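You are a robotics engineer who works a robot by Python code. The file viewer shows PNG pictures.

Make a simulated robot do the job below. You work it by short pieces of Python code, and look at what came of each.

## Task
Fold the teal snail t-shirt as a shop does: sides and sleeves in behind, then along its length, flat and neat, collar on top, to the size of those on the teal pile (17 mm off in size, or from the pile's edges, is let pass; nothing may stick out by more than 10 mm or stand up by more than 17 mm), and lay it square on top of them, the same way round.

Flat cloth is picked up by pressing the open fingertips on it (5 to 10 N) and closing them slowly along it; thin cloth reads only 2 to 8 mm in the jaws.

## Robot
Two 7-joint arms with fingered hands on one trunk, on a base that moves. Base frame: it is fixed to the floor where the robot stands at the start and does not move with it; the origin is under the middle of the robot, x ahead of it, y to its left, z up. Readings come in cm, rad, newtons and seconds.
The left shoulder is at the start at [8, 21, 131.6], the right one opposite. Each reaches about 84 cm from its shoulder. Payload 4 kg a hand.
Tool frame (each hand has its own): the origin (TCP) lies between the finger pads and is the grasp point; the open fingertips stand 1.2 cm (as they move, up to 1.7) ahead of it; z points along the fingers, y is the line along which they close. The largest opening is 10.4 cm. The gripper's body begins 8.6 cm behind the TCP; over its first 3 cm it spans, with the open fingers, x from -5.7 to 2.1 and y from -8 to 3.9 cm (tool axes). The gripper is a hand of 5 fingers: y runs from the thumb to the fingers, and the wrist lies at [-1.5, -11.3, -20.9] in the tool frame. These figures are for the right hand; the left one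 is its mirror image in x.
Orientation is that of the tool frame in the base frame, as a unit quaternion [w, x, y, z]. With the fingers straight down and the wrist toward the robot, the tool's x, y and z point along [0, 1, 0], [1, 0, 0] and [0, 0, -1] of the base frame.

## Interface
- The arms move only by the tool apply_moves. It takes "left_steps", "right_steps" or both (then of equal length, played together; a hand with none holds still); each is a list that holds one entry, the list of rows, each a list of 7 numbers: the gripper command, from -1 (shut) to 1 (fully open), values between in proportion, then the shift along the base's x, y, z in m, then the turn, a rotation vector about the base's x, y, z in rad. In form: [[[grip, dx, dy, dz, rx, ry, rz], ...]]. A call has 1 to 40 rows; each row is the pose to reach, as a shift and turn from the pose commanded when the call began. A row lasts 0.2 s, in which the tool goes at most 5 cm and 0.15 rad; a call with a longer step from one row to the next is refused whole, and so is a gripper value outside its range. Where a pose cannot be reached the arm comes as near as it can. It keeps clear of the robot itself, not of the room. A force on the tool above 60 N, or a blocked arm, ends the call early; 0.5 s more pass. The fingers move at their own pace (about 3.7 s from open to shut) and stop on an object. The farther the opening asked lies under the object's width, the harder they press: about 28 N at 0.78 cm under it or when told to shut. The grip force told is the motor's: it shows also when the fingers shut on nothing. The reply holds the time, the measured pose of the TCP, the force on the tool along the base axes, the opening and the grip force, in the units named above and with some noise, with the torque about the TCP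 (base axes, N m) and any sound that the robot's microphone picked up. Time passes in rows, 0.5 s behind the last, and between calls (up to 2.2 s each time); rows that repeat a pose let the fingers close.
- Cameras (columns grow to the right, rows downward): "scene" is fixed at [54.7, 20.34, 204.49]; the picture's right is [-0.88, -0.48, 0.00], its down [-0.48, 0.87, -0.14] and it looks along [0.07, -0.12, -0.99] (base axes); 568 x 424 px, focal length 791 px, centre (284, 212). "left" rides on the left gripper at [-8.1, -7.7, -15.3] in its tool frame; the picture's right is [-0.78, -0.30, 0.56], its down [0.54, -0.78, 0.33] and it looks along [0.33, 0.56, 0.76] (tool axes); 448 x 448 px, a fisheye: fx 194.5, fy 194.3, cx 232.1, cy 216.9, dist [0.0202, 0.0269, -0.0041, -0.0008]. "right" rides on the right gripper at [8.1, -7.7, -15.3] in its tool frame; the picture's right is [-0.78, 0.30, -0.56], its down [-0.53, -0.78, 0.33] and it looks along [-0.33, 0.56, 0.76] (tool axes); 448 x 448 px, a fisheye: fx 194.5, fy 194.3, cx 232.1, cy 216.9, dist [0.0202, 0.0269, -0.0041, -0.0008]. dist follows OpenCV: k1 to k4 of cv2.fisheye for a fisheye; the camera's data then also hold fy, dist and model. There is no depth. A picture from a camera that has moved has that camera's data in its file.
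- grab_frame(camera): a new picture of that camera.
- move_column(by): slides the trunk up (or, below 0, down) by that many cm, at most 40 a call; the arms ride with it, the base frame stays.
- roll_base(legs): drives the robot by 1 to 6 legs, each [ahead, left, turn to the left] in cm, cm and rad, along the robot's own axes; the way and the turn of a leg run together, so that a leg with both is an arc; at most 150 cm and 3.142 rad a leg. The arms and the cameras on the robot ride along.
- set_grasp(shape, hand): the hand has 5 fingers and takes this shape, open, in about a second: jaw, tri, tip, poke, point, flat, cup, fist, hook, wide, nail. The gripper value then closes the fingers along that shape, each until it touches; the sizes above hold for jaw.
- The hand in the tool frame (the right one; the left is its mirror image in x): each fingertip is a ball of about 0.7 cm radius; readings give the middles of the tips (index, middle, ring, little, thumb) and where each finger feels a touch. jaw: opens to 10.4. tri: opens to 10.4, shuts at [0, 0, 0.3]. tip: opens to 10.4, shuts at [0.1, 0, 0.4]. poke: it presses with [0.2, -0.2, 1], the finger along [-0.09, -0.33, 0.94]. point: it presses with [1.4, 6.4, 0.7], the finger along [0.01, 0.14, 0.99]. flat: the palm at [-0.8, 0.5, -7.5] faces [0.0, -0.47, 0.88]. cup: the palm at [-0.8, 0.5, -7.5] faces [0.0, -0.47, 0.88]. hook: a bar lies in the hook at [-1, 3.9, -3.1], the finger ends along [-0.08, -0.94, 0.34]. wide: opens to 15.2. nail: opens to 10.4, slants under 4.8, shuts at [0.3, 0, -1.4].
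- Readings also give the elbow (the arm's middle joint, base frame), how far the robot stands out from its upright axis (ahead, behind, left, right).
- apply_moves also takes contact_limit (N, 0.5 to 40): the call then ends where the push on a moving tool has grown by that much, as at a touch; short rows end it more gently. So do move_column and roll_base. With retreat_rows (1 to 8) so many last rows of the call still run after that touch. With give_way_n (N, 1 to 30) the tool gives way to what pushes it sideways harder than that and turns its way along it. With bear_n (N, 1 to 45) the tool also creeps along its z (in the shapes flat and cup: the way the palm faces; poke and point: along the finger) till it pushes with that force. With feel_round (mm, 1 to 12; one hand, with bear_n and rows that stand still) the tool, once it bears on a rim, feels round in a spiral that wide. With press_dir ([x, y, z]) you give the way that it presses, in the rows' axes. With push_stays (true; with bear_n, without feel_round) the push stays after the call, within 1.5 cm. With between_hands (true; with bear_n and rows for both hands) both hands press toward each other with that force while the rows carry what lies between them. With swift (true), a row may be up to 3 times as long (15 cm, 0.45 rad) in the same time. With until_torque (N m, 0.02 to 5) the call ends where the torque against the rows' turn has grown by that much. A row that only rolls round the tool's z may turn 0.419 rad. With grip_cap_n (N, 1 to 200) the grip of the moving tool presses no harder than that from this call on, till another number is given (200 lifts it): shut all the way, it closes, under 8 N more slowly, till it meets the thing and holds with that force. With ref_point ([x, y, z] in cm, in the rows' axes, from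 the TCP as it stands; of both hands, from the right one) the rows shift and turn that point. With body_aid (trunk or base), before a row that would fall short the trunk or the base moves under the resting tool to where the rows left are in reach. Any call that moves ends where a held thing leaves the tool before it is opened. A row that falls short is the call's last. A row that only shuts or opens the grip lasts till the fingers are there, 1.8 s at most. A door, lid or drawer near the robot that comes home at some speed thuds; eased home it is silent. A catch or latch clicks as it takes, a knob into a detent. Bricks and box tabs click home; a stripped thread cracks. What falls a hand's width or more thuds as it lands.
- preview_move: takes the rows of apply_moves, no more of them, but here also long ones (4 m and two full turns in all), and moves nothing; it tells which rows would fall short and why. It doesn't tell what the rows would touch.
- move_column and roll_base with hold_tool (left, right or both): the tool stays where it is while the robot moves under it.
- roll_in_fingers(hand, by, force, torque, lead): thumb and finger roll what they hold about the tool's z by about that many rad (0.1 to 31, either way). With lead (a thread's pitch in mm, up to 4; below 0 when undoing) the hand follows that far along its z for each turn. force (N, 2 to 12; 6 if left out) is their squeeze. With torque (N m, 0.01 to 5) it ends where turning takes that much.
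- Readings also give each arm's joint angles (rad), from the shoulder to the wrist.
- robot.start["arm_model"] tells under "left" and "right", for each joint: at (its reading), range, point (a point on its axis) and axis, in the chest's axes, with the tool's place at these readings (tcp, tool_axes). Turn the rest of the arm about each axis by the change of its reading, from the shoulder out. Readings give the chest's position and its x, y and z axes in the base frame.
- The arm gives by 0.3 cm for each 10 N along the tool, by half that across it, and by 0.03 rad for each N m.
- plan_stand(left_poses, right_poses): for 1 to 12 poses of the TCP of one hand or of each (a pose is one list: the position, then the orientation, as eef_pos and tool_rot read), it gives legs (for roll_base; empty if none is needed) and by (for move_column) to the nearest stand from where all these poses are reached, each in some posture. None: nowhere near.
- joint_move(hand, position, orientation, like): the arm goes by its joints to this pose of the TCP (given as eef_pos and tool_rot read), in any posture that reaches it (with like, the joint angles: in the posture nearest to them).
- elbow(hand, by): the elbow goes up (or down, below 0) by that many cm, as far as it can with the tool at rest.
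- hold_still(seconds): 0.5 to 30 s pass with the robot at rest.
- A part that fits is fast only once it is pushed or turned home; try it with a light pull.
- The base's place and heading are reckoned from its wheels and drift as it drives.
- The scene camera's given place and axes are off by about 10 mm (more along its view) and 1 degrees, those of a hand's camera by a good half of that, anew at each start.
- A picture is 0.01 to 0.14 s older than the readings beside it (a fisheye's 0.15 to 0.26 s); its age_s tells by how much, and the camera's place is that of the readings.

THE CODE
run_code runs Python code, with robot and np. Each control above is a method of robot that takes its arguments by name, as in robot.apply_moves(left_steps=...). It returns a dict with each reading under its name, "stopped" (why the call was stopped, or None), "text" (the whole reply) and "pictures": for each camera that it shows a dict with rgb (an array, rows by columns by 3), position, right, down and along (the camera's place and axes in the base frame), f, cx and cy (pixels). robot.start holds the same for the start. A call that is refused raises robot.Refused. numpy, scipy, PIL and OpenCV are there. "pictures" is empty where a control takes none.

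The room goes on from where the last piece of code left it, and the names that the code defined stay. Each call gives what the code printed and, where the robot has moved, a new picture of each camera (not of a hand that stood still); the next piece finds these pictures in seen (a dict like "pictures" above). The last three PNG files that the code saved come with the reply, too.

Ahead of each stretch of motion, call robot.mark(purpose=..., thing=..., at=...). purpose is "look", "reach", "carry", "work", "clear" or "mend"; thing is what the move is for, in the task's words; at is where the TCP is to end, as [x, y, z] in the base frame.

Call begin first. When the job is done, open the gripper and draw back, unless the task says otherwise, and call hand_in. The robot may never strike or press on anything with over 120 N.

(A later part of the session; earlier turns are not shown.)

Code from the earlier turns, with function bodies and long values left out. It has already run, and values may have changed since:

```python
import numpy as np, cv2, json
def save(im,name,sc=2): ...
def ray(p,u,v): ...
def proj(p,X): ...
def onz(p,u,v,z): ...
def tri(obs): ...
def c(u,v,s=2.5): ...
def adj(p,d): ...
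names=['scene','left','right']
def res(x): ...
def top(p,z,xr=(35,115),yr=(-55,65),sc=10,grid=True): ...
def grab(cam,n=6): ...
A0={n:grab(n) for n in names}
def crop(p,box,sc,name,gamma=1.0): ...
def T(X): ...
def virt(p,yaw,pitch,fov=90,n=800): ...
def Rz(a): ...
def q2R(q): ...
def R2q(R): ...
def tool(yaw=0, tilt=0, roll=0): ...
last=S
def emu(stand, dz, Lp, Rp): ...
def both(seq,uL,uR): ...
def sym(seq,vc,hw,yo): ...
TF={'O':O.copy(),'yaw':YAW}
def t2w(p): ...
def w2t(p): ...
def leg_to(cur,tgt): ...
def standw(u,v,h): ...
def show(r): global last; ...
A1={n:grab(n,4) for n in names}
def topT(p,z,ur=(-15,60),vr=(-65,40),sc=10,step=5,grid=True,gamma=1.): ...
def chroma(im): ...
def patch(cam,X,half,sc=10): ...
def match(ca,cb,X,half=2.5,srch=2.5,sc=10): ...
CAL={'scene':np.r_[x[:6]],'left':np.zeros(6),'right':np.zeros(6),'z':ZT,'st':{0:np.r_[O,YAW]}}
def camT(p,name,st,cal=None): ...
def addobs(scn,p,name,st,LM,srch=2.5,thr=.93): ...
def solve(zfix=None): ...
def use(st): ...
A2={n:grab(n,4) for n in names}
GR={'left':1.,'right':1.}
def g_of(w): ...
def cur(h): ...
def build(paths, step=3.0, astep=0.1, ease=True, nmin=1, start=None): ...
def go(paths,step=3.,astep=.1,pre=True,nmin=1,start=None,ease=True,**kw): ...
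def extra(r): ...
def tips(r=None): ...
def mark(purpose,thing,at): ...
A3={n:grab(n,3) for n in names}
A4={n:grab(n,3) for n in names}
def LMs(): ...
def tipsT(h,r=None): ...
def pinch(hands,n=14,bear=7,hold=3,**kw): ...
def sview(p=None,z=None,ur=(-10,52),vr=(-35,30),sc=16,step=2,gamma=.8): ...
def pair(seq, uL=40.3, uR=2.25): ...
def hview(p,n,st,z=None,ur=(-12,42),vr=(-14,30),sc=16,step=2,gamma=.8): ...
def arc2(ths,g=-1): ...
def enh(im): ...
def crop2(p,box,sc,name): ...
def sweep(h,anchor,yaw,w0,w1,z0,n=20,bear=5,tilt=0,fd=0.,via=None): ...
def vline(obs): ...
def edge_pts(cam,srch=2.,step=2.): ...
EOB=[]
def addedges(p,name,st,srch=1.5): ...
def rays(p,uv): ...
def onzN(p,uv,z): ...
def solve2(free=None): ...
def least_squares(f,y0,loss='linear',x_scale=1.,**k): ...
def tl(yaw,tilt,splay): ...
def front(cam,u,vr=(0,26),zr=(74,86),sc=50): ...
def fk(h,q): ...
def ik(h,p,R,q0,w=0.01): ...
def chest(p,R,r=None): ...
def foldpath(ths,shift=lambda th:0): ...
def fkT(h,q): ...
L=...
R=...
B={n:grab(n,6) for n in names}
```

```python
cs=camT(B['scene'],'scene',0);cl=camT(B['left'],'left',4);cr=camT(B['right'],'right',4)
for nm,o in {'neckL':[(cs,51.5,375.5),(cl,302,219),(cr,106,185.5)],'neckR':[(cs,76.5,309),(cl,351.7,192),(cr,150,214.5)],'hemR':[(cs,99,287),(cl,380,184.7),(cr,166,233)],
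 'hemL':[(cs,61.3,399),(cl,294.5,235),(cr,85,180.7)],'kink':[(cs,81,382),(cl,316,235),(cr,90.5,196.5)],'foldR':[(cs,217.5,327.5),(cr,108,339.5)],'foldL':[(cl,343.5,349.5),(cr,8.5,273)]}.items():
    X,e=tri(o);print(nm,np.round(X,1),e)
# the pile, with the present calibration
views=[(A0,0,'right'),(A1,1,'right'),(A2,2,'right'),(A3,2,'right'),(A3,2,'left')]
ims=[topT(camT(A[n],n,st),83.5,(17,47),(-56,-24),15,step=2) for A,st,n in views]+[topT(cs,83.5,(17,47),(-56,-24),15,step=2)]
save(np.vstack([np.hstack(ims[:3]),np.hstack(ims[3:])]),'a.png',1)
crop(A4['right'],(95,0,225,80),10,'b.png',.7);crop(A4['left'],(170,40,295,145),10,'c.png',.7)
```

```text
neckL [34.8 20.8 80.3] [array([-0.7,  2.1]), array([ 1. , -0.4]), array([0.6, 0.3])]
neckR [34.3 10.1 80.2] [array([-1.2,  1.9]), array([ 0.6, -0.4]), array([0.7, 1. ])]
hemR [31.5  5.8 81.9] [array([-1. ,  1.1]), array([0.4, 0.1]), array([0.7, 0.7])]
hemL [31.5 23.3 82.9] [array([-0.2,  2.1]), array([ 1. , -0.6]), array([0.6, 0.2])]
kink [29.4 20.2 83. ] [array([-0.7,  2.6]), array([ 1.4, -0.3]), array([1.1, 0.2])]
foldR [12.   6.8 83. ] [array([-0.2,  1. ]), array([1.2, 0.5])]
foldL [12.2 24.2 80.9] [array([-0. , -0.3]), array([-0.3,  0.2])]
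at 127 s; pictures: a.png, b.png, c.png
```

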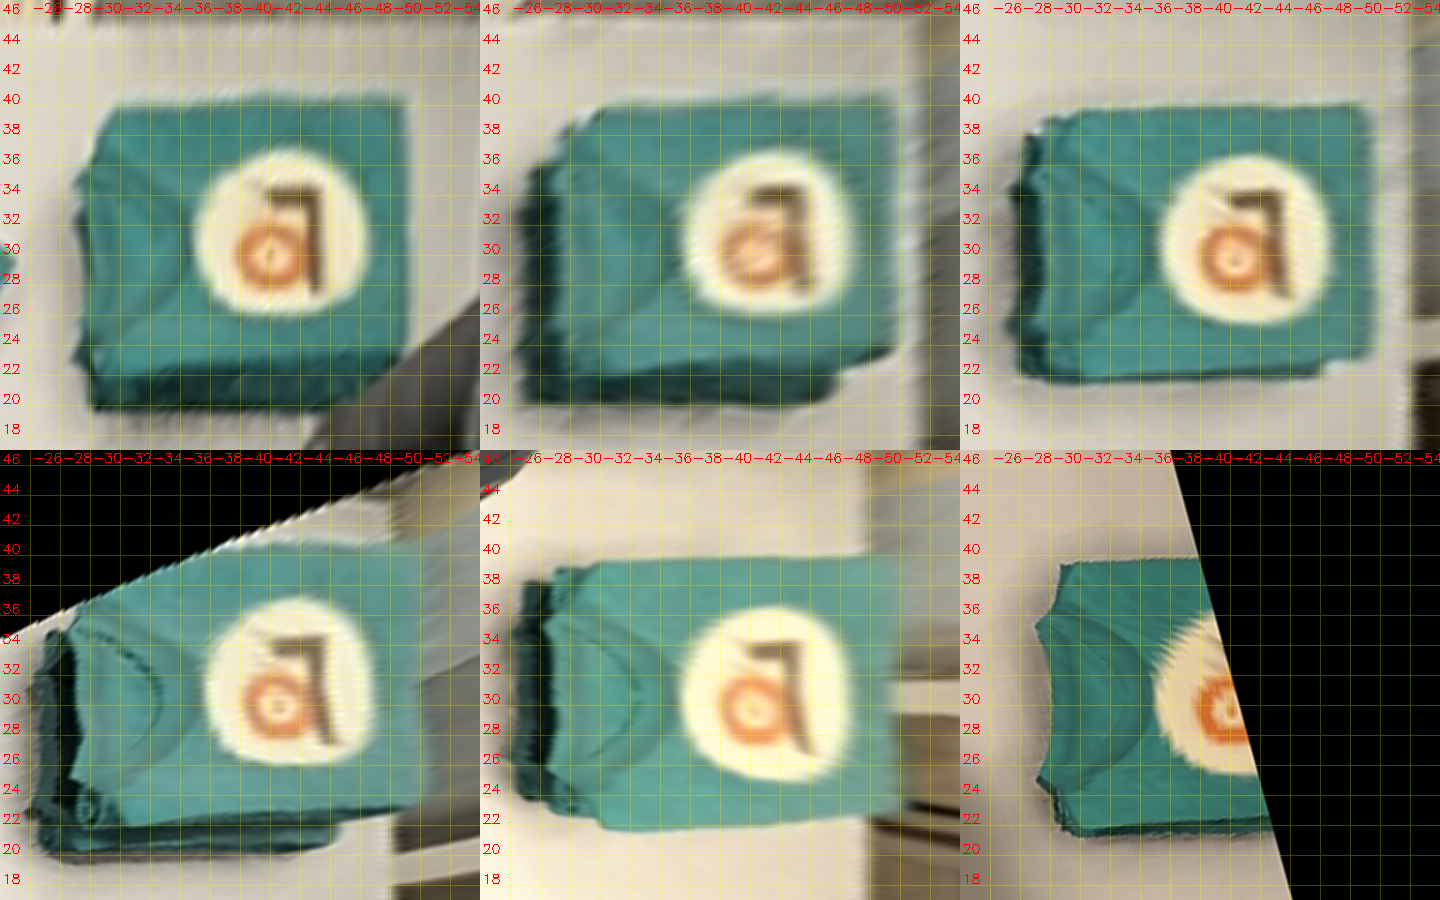

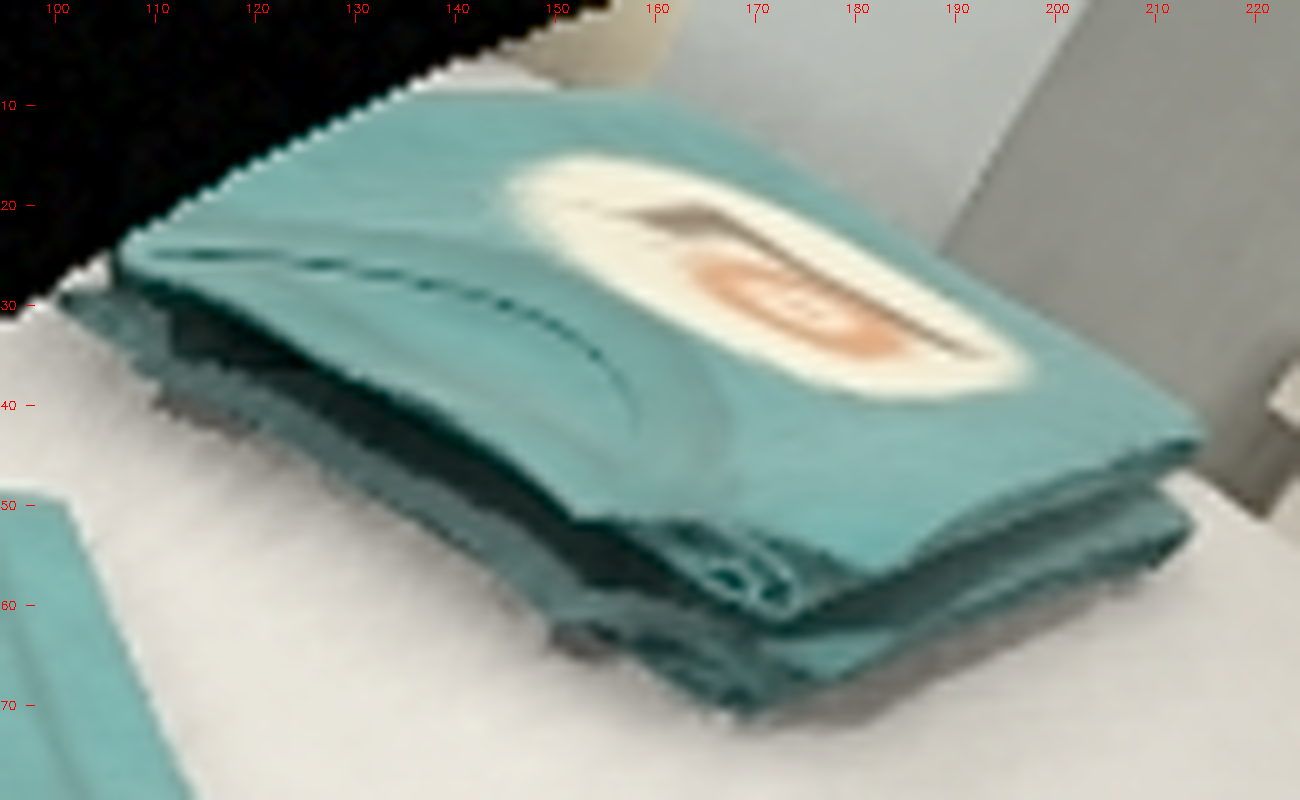

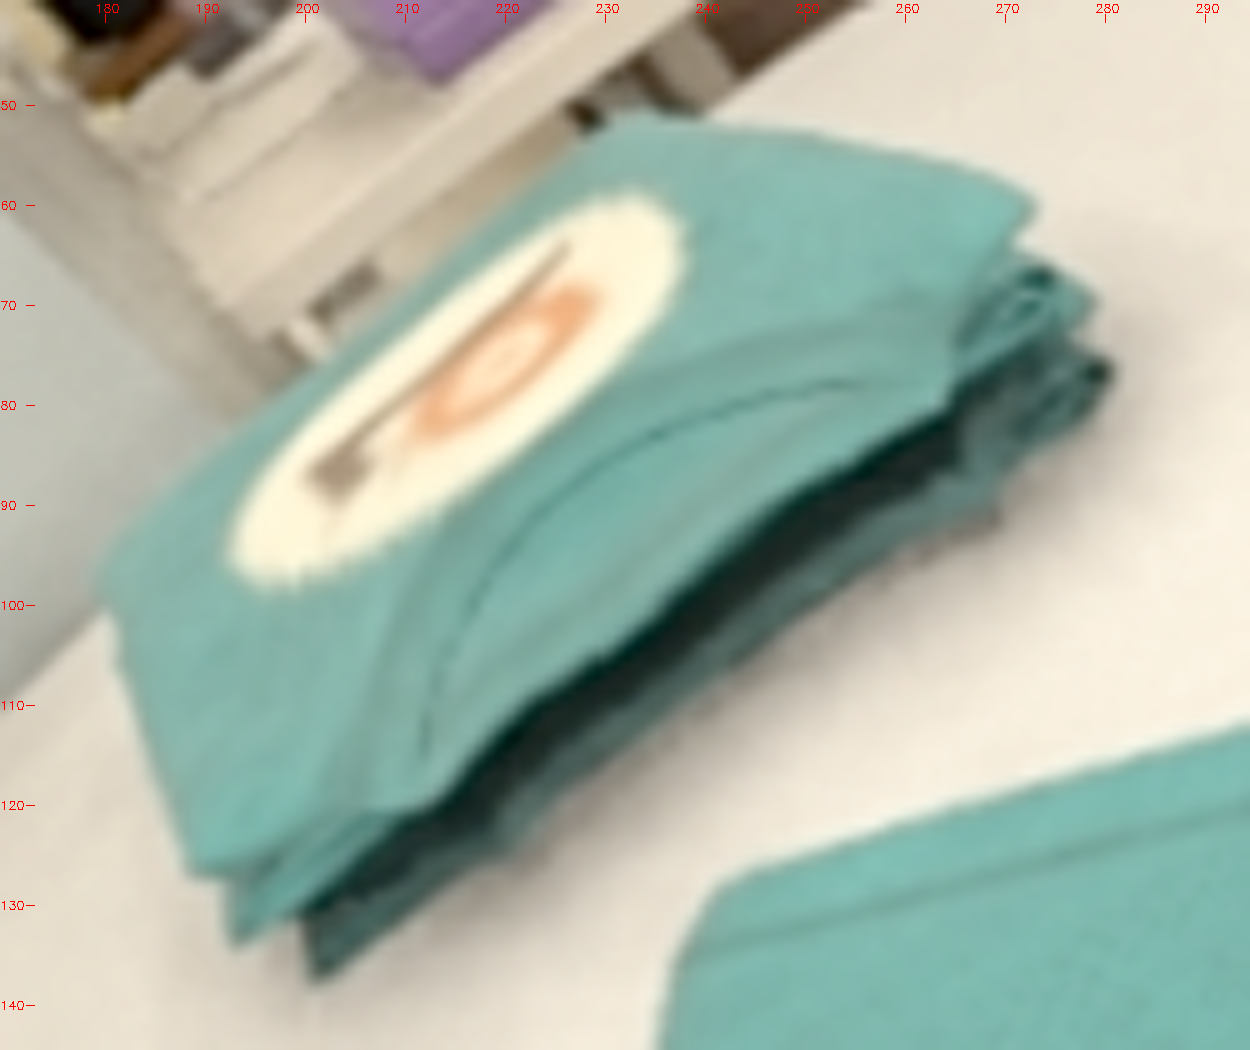

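```python
mark('reach','folded teal t-shirt, to press it flat',[20,15,86])
lg=leg_to(np.array(last['robot x, y, heading']),standw(-46,7,0));print(lg)
r_=robot.roll_base(legs=[lg]);show(r_);extra(r_)
for h in('left','right'):
    r_=robot.set_grasp(shape='flat',hand=h);last=r_;GR[h]=1.
show(r_);tips()
B={n:grab(n,3) for n in names}
def register(st,B,prev,sr=(2.5,1.2)):
    CAL['st'][st]=CAL['st'][prev].copy()
    for s_ in sr:
        EOB[:]=[e for e in EOB if e[2]!=st];[addedges(B[n],n,st,s_) for n in('left','right')];solve2([st])
    print([[sum(q[0]==k for q in e[3]) for k in range(4)] for e in EOB if e[2]==st]);use(st);show(last)
    print('stand',np.round(w2t([*last['robot x, y, heading'][:2],0]),1),round(np.degrees(last['robot x, y, heading'][2]-TF['yaw']),1))
register(5,B,4)
save(np.hstack([sview(B['scene'],81.3,(2,40),(0,30),17),hview(B['left'],'left',5,81.3,(2,40),(0,30),17),hview(B['right'],'right',5,81.3,(2,40),(0,30),17)]),'a.png',1)
save(B['left']['rgb'],'l.png',2);save(B['scene']['rgb'],'s.png',2)
```

```text
[-14.174167190182134, -4.634746209498893, -0.010563689907135715]
t 129.3 stopped: None base [7.91, 11.17, 0.238] chest z 119.6
left [12.24 23.73 96.96] open 3.99 grip 0.0 F [1.2, -0.8, 0.4] elbow [-21.  17.  97.]
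right [ 9.92 -5.14 96.99] open 3.9 grip 0.1 F [-0.5, -0.5, -0.6] elbow [-26.  -0.  96.]
t 131.1 stopped: None base [7.92, 11.17, 0.238] chest z 119.6
left [12.24 23.74 96.96] open 9.6 grip 0.0 F [1.6, 0.0, -1.2] elbow [-21.  17.  97.]
right [ 9.93 -5.14 97.01] open 9.6 grip 0.0 F [-0.2, -0.8, -0.6] elbow [-26.  -0.  96.]
left 9.6 [[-1.23, 9.53, -2.4], [1.07, 10.59, -1.94], [3.29, 9.79, -2.44], [5.4, 7.49, -3.61], [-4.17, 5.62, -4.68]]
right 9.6 [[1.13, 9.18, -1.97], [-1.01, 10.35, -1.64], [-3.17, 9.1, -1.67], [-5.3, 7.27, -3.29], [4.37, 5.4, -4.67]]
edges med px [0.21, 0.21] pts []
table [-5.0230e+00  5.0788e+01 -5.9944e+01  3.2078e+01 -1.0000e-03] {5: array([54.692, 15.24 ,  0.234])}
edges med px [0.24, 0.2] pts []
table [-5.0230e+00  5.0788e+01 -5.9944e+01  3.2078e+01 -1.0000e-03] {5: array([54.7  , 15.245,  0.234])}
[[7, 22, 0, 21], [33, 22, 3, 16]]
t 131.1 stopped: None base [7.92, 11.17, 0.238] chest z 119.6
left [11.96 23.48 96.96] open 9.6 grip 0.0 F [1.6, 0.0, -1.2] elbow [-22.  17.  97.]
right [ 9.64 -5.4  97.01] open 9.6 grip 0.0 F [-0.2, -0.8, -0.6] elbow [-26.  -1.  96.]
stand [-46.4   6.9   0. ] 0.2
at 131 s; pictures: scene, right, left, a.png, l.png, s.png
```

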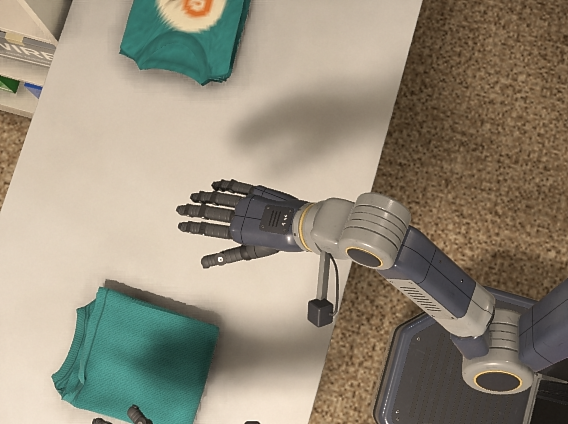

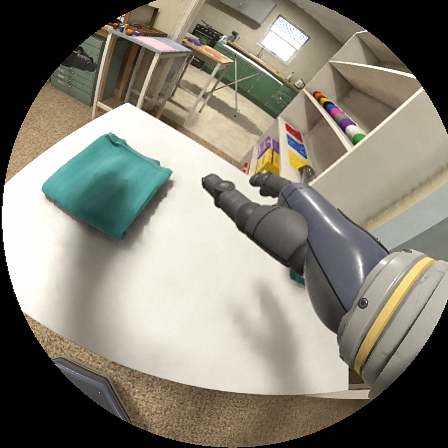

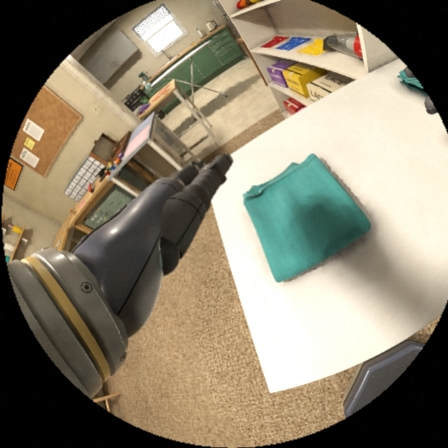

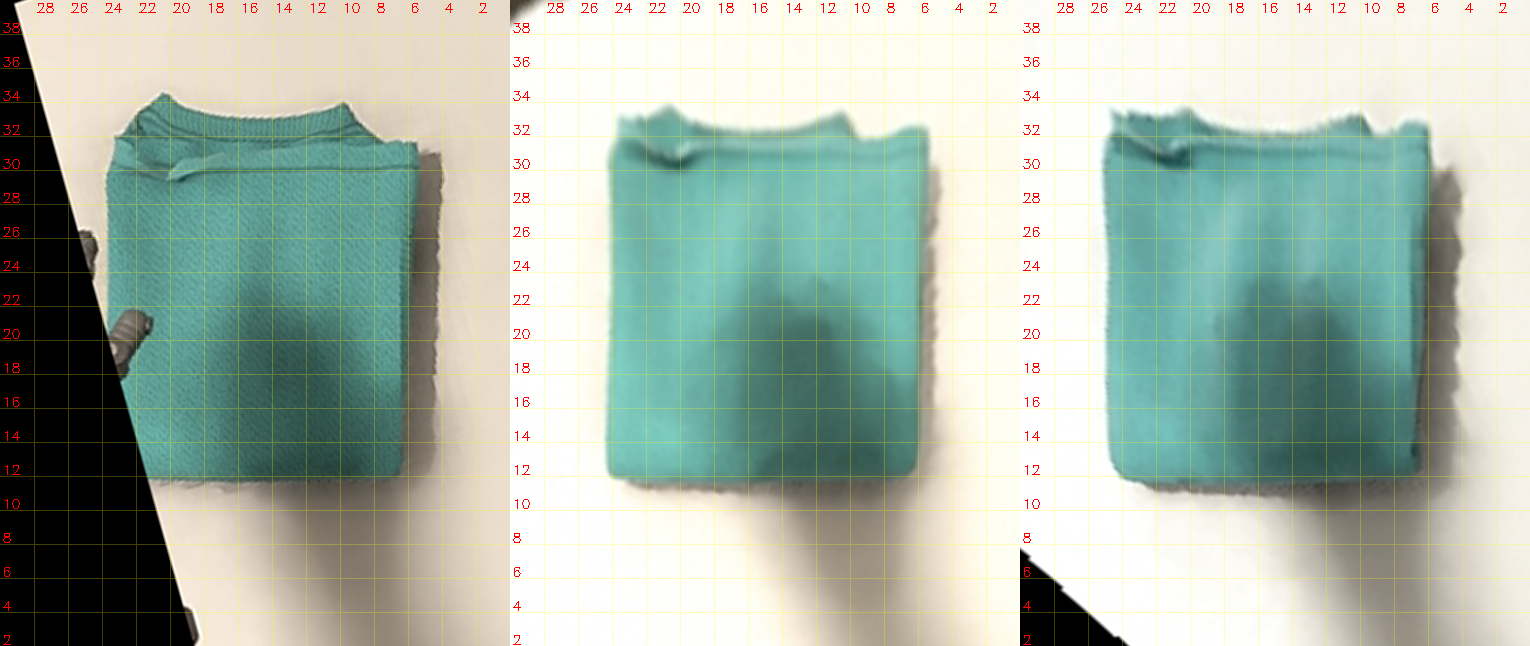

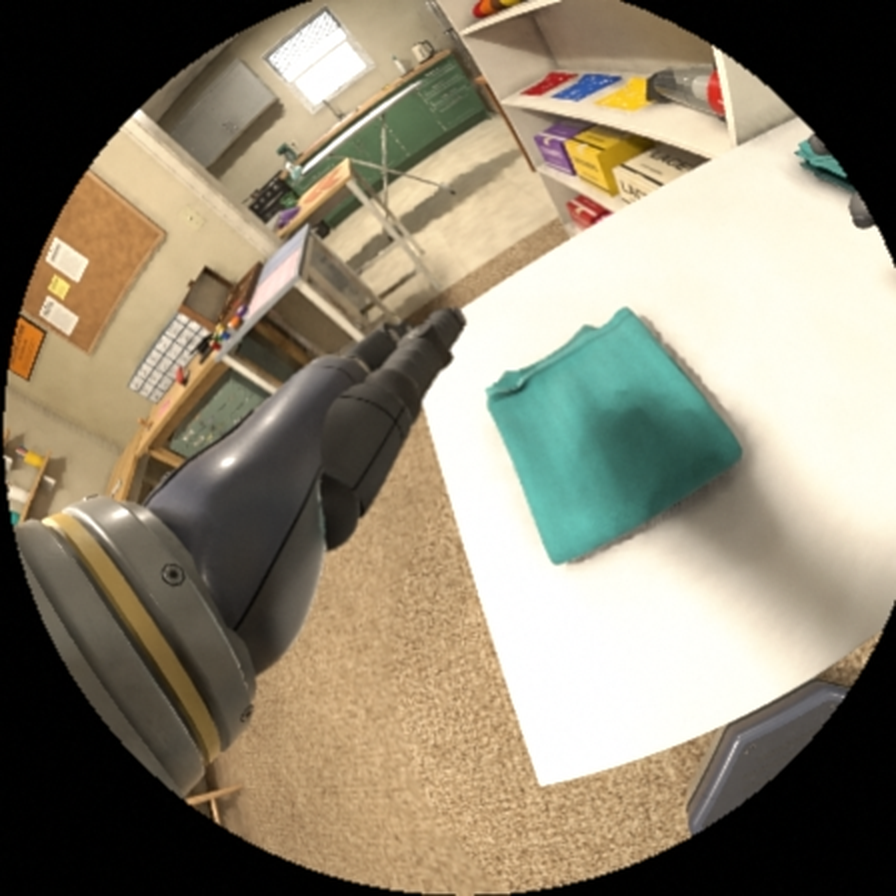

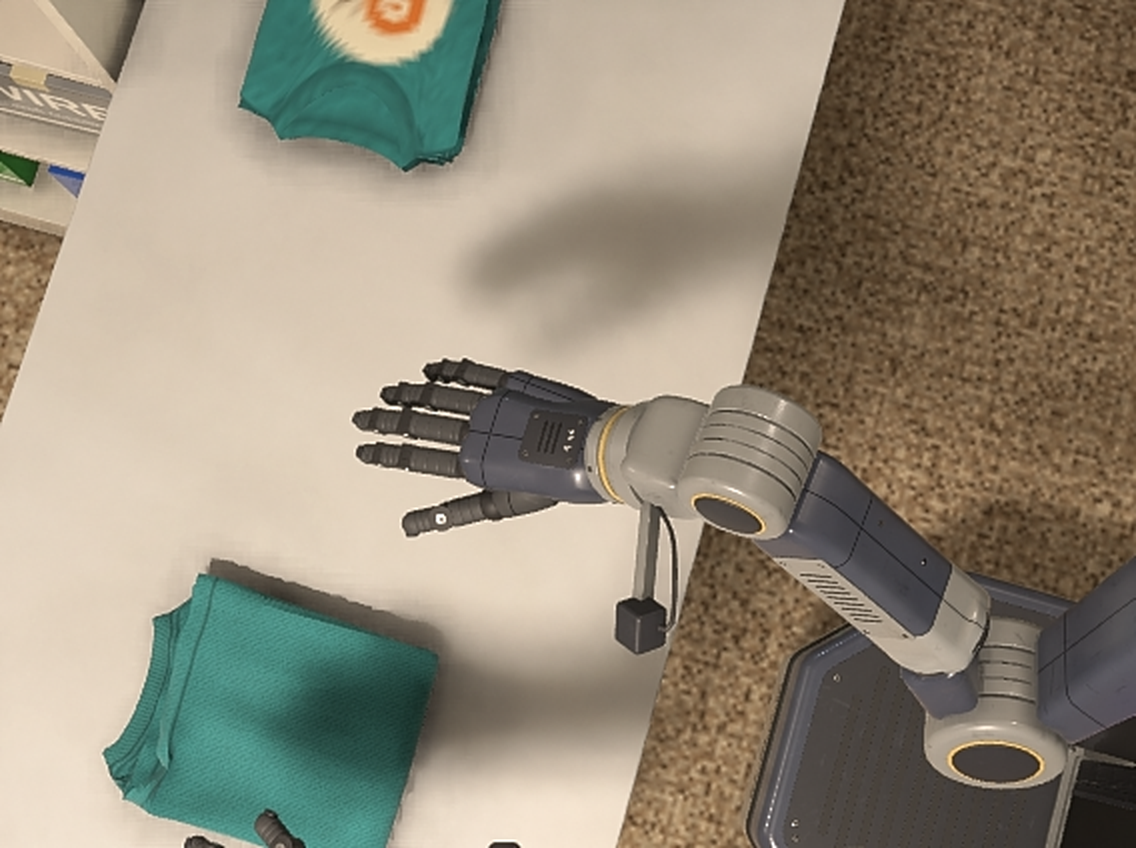

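```python
def flatpose(h,X,yaw,tilt=30):
    R=tool(yaw,tilt);return np.array(X,float)-R@np.array(last[h+'_fingertips'][1]),R
def fkT(h,q):
    C=np.array(last['chest axes']);a,b,pp=fk(h,q);f=lambda X:w2t(C.T@X+last['chest position']);return f(a),Rz(-TF['yaw'])@C.T@b,f(pp[3]),f(pp[5])
pL,RL_=flatpose('left',(29,21.5,92),-15,24)
qa=np.array(last['left_joint angles'])
for like in([.5,.8,-.9,1.3,.3,-.8,.2],[.1,.7,-.4,1.3,.1,-.8,0]):
    qb,e=ik('left',*chest(pL,RL_),np.array(like));print(np.round(qb,2),e,np.round(fkT('left',qb)[2]))
    for s in np.linspace(0,1,6):
        p,R,el,wr=fkT('left',qa+(qb-qa)*s);print('  tip',np.round(p+R@np.array(last['left_fingertips'][1]),1),'elbow',np.round(el))
g=1.
w={'left':[(*flatpose('left',X,-15),g) for X in[(29.5,21.2,87),(32,21.2,81.8),(11,9.2,81.8)]],'right':[(*flatpose('right',X,15),g) for X in[(29.5,9,87),(31,9,82.2),(10,-3,82.2)]]}
print(robot.preview_move(**build(w,3,.1))['text'])
```

```text
[ 0.63  0.63 -0.96  1.33  0.45 -0.64  0.07] 4.358874989909248e-06 [-26.  39.  95.]
  tip [22.2 24.5 99.9] elbow [-22.  16.  97.]
  tip [ 26.8  24.4 105.9] elbow [-20.  21.  96.]
  tip [ 29.5  23.  108. ] elbow [-20.  26.  96.]
  tip [ 30.8  21.5 105.8] elbow [-21.  31.  95.]
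  tip [ 30.7  20.8 100.1] elbow [-23.  35.  95.]
  tip [29.  21.5 92. ] elbow [-26.  39.  95.]
[ 0.29  0.49 -0.38  1.33  0.41 -0.74 -0.26] 7.090544246160154e-06 [-26.  32.  92.]
  tip [22.2 24.5 99.9] elbow [-22.  16.  97.]
  tip [ 25.8  24.3 102.2] elbow [-21.  20.  96.]
  tip [ 28.1  23.5 102.3] elbow [-22.  24.  95.]
  tip [ 29.4  22.5 100.3] elbow [-23.  27.  94.]
  tip [29.6 21.7 96.7] elbow [-24.  30.  93.]
  tip [29.  21.5 92. ] elbow [-26.  32.  92.]
every row is in reach
left fingertips at the last pose, as now bent (base frame): [[62.1, 24.5, 81.7], [63.3, 26.7, 81.8], [62.4, 29.0, 81.8], [59.9, 31.2, 81.7], [57.4, 21.6, 81.7]]
right fingertips at the last pose, as now bent (base frame): [[63.1, 15.9, 81.9], [65.2, 14.6, 82.3], [65.2, 12.2, 81.6], [64.1, 9.1, 82.0], [57.5, 16.6, 82.3]]
at 131 s; pictures: scene
```

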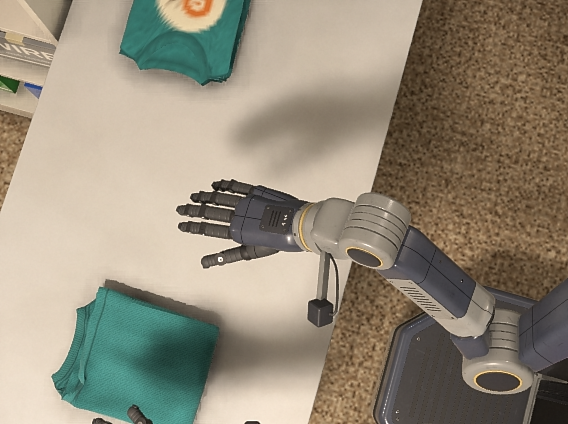

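```python
mark('reach','folded teal t-shirt, to press it flat',[22,15,76])
r_=robot.joint_move(hand='left',position=[float(a) for a in t2w(pL)],orientation=[float(a) for a in R2q(Rz(TF['yaw'])@RL_)],like=[float(a) for a in qb]);show(r_);print(last['left_joint angles'])
go({'left':[(*flatpose('left',(28.8,21.3,89),-15,27),g),(*flatpose('left',(29.3,21.2,85),-15),g)],'right':[(*flatpose('right',(27,6,92),12,22),g),(*flatpose('right',(29.3,9,85.3),15),g)]},step=2.2)
mark('work','folded teal t-shirt: press it flat',[22,15,76])
go({'left':[(*flatpose('left',(31.6,21.2,83.2),-15),g),(*flatpose('left',(32,21.2,82.4),-15),g)],'right':[(*flatpose('right',(30.7,9,83.6),15),g),(*flatpose('right',(31,9,82.8),15),g)]},step=.7,contact_limit=9)
r_=robot.apply_moves(left_steps=[[[1,0,0,0,0,0,0]]*6],right_steps=[[[1,0,0,0,0,0,0]]*6],bear_n=10);show(r_);extra(r_)
print(np.round(tipsT('left'),1),np.round(tipsT('right'),1))
B={n:grab(n,2) for n in names}
save(B['left']['rgb'],'l.png',2);save(B['right']['rgb'],'r.png',2);save(B['scene']['rgb'],'s.png',2)
```

```text
t 133.4 stopped: None base [7.92, 11.17, 0.238] chest z 119.63
left [20.15 22.84 85.89] open 9.6 grip 0.0 F [2.3, -0.4, 2.0] elbow [-27.  32.  92.]
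right [ 9.63 -5.37 97.  ] open 0.0 grip 0.2 F [-0.6, -0.8, -0.3] elbow [-26.  -1.  96.]
[0.286, 0.476, -0.374, 1.34, 0.398, -0.733, -0.251]
t 137.3 stopped: None base [7.92, 11.17, 0.238] chest z 119.64
left [21.04 22.28 77.97] open 9.6 grip 0.1 F [1.1, -1.4, 2.5] elbow [-28.  32.  92.]
right [21.1   7.94 78.27] open 0.0 grip 0.0 F [-1.2, -1.6, 0.4] elbow [-28.  -4.  93.]
  > left joints allow a turn about the tool's z of: [1.745, 0.0]
  > right joints allow a turn about the tool's z of: [0.175, -1.745]
t 140.0 stopped: None base [7.92, 11.17, 0.238] chest z 119.64
left [23.86 22.19 75.51] open 9.6 grip 0.0 F [0.5, -0.2, 1.5] elbow [-25.  33.  93.]
right [22.71  7.85 75.86] open 0.0 grip 0.0 F [-2.4, -1.8, 2.1] elbow [-26.  -4.  94.]
  > left joints allow a turn about the tool's z of: [0.0, 0.0]
  > right joints allow a turn about the tool's z of: [0.0, 0.0]
t 141.8 stopped: None base [7.91, 11.17, 0.238] chest z 119.65
left [23.91 22.21 75.11] open 9.6 grip 0.0 F [0.7, -1.2, 9.3] elbow [-24.  34.  94.]
right [22.77  7.86 75.18] open 0.0 grip 0.0 F [-3.4, -2.0, 6.6] elbow [-25.  -5.  94.]
  > left joints allow a turn about the tool's z of: [0.0, 0.0]
  > right joints allow a turn about the tool's z of: [0.0, 0.0]
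[[30.4 19.2 82. ]
 [32.1 21.1 82.1]
 [31.8 23.5 82.1]
 [29.8 26.2 82. ]
 [25.5 18.  82.1]] [[29.2 10.9 82.2]
 [31.   8.9 82.2]
 [30.5  6.5 82.2]
 [28.7  3.6 82.2]
 [24.1 12.5 82.1]]
at 142 s; pictures: scene, right, left, l.png, r.png, s.png
```

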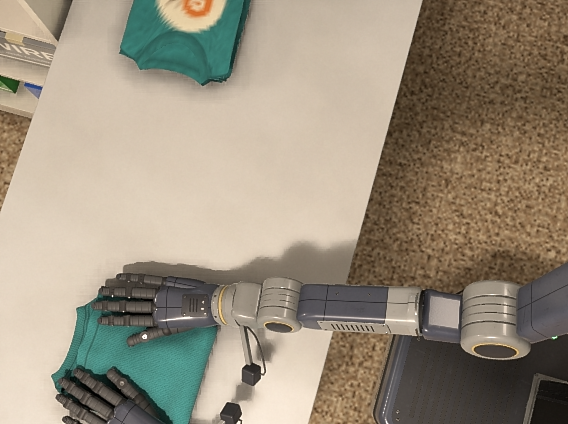

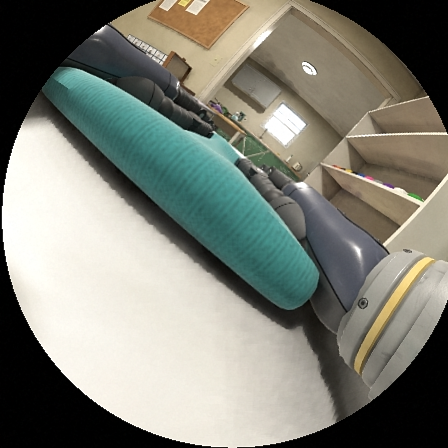

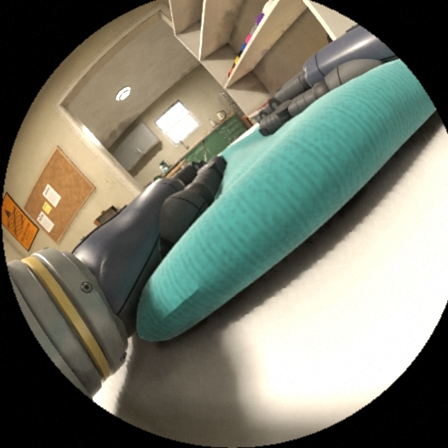

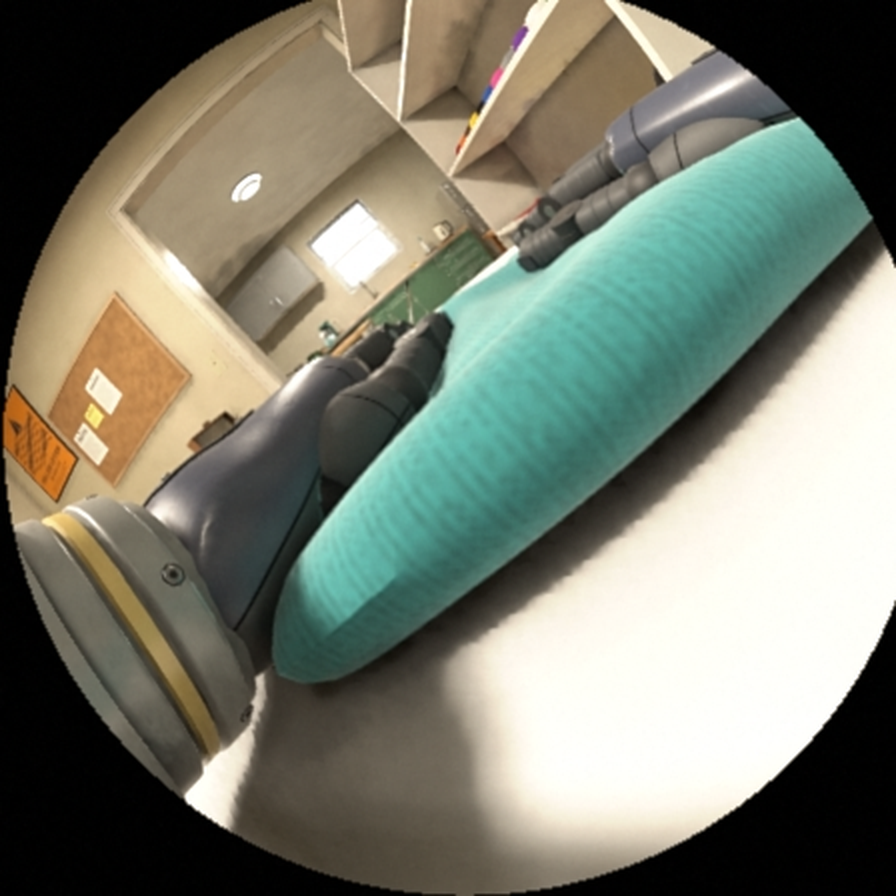

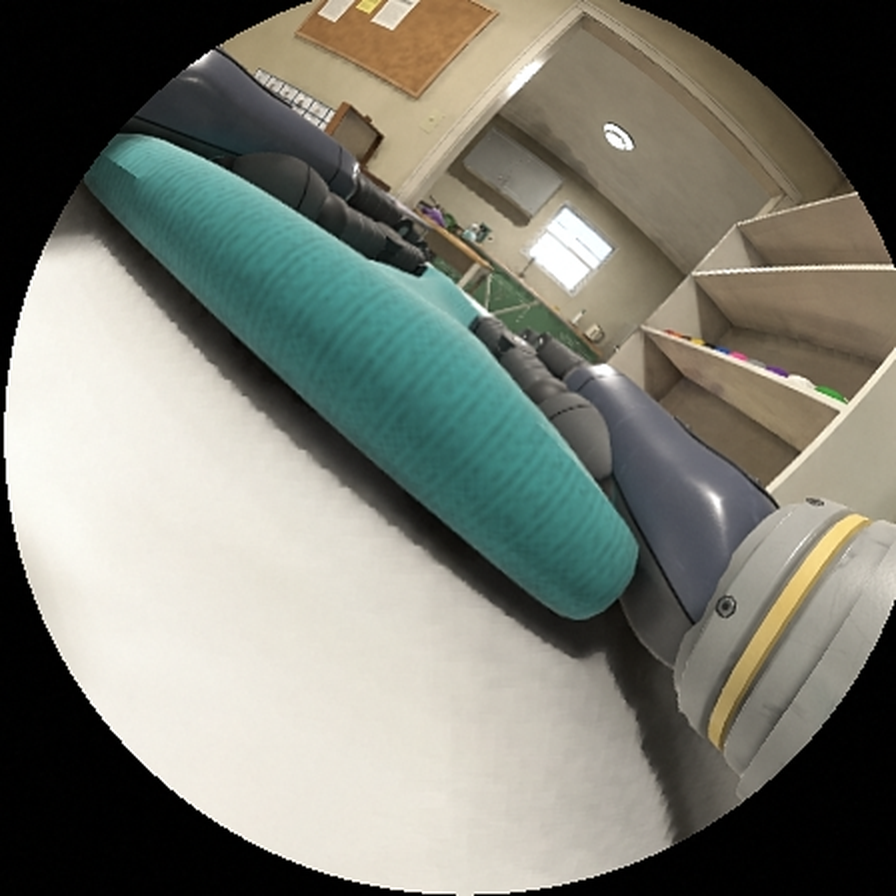

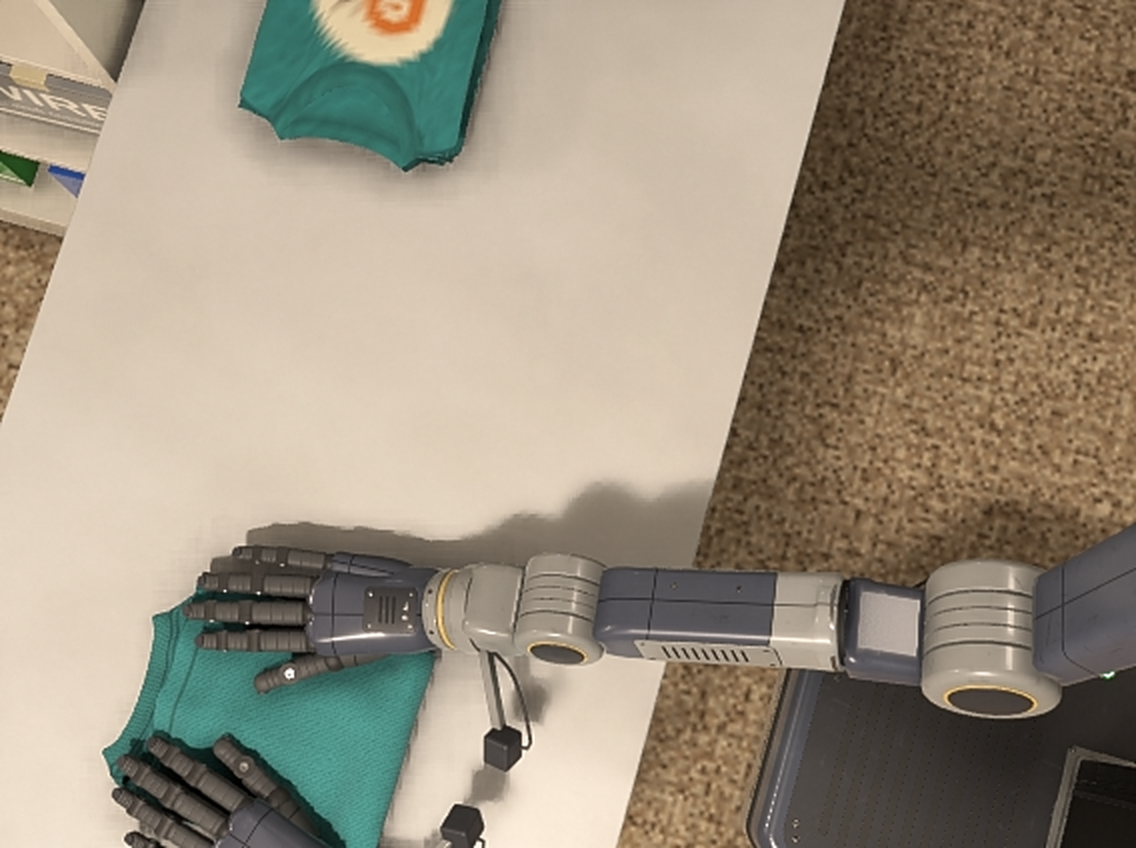

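```python
def slide(d,n,bear,hands=('left','right')):
    D=Rz(TF['yaw'])@np.r_[d,0]/100;s=np.arange(1,n+1)/n;s=.6*s+.4*s*s*(3-2*s)
    rows={h+'_steps':[[[GR[h],*map(float,D*a),0,0,0] for a in s]] for h in hands}
    tx=robot.preview_move(**rows)['text']
    if 'every row is in reach' not in tx: print('NOT RUN',tx);return
    r=robot.apply_moves(**rows,bear_n=bear);show(r);extra(r);return r
mark('carry','folded teal t-shirt: slide it to the table edge to get a grip',[2,3,75])
slide((-6,-3.5),9,8)
B={n:grab(n,2) for n in names}
save(sview(B['scene'],81.0,(-12,40),(-10,28),18),'a.png',1)
```

```text
t 144.4 stopped: None base [7.92, 11.17, 0.238] chest z 119.65
left [18.04 18.8  75.07] open 9.6 grip 0.1 F [3.2, 0.5, 8.4] elbow [-31.  30.  91.]
right [16.92  4.44 75.1 ] open 0.0 grip 0.0 F [0.9, 1.0, 8.4] elbow [-32.  -8.  91.]
  > left joints allow a turn about the tool's z of: [2.618, 0.0]
  > right joints allow a turn about the tool's z of: [0.0, 0.0]
at 145 s; pictures: scene, right, left, a.png
```

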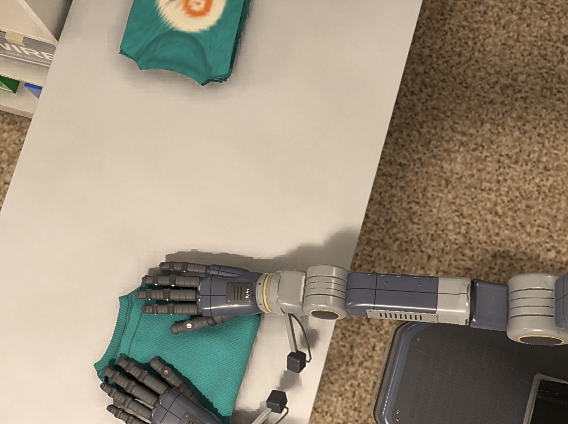

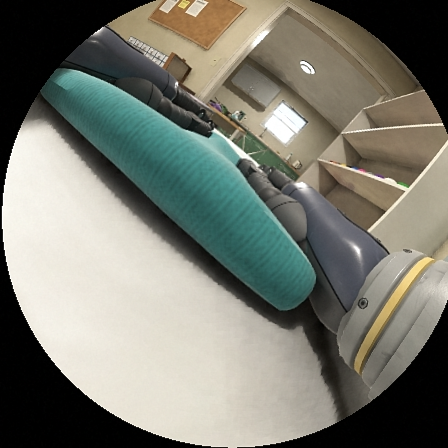

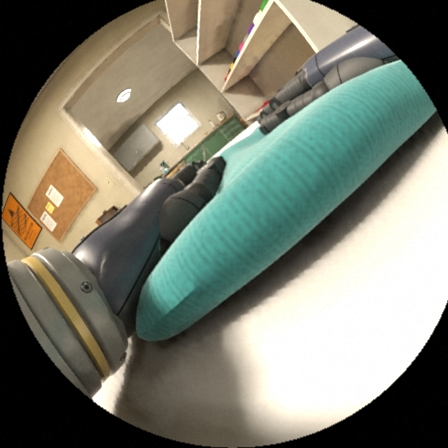

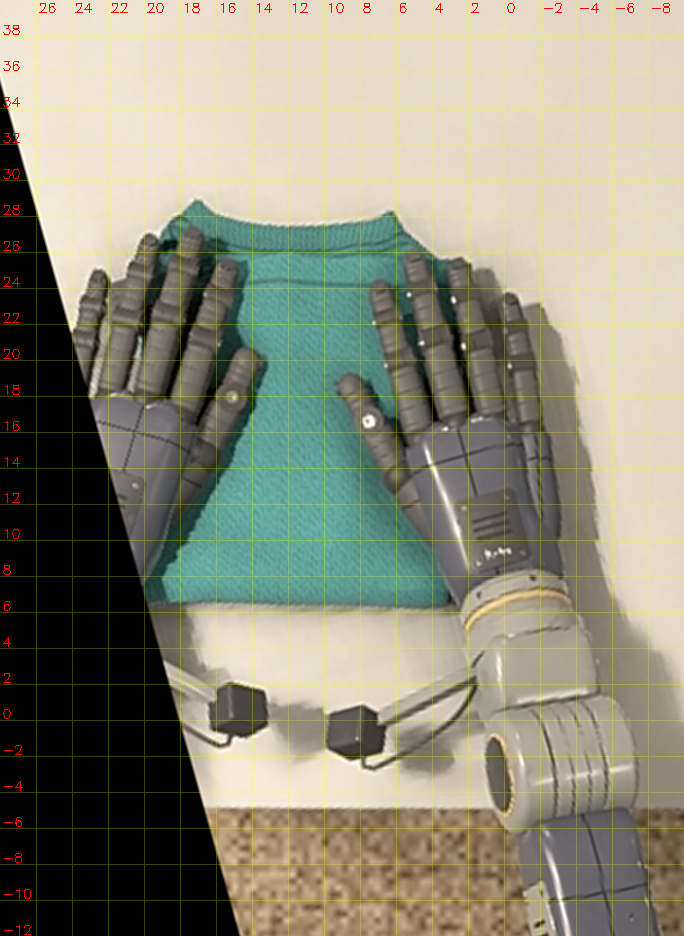

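```python
r_=slide((-15.7,-8),18,8)
if r_ and not r_['stopped']:
    mark('clear','folded teal t-shirt',[0,3,86])
    (pl,Rl),(pr,Rr)=cur('left'),cur('right')
    go({'left':[(pl+[0,0,3],Rl,1),(pl+[-1,3,12],Rl,1)],'right':[(pr+[0,0,3],Rr,1),(pr+[-1,-3,12],Rr,1)]},step=2.)
print(last['left_joint angles'],last['right_joint angles'])
B={n:grab(n,4) for n in names}
save(sview(B['scene'],81.0,(-14,20),(-12,20),28),'a.png',1);save(B['left']['rgb'],'l.png',2);save(B['right']['rgb'],'r.png',2)
```

```text
t 148.7 stopped: None base [7.92, 11.17, 0.238] chest z 119.65
left [ 2.28 10.44 75.03] open 9.6 grip 0.0 F [2.2, 2.0, 10.4] elbow [-45.  29.  90.]
right [ 1.02 -3.43 75.07] open 0.0 grip 0.2 F [-0.3, 0.7, 8.1] elbow [-46. -20.  91.]
  > left joints allow a turn about the tool's z of: [0.0, 0.0]
  > right joints allow a turn about the tool's z of: [0.0, 0.0]
t 151.6 stopped: None base [7.92, 11.17, 0.238] chest z 119.64
left [ 1.22 13.73 86.46] open 9.6 grip 0.0 F [1.5, -2.1, 0.4] elbow [-46.  29.  91.]
right [ 2.000e-02 -6.630e+00  8.646e+01] open 0.0 grip 0.0 F [-2.0, -1.3, -0.8] elbow [-47. -22.  92.]
  > left joints allow a turn about the tool's z of: [5.236, -5.061]
  > right joints allow a turn about the tool's z of: [5.236, -1.222]
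[-0.115, -0.19, -0.204, 1.972, -0.119, -0.614, 0.077] [-0.829, -0.356, 0.595, 2.035, 0.148, -0.559, 0.052]
at 152 s; pictures: scene, right, left, a.png, l.png, r.png
```

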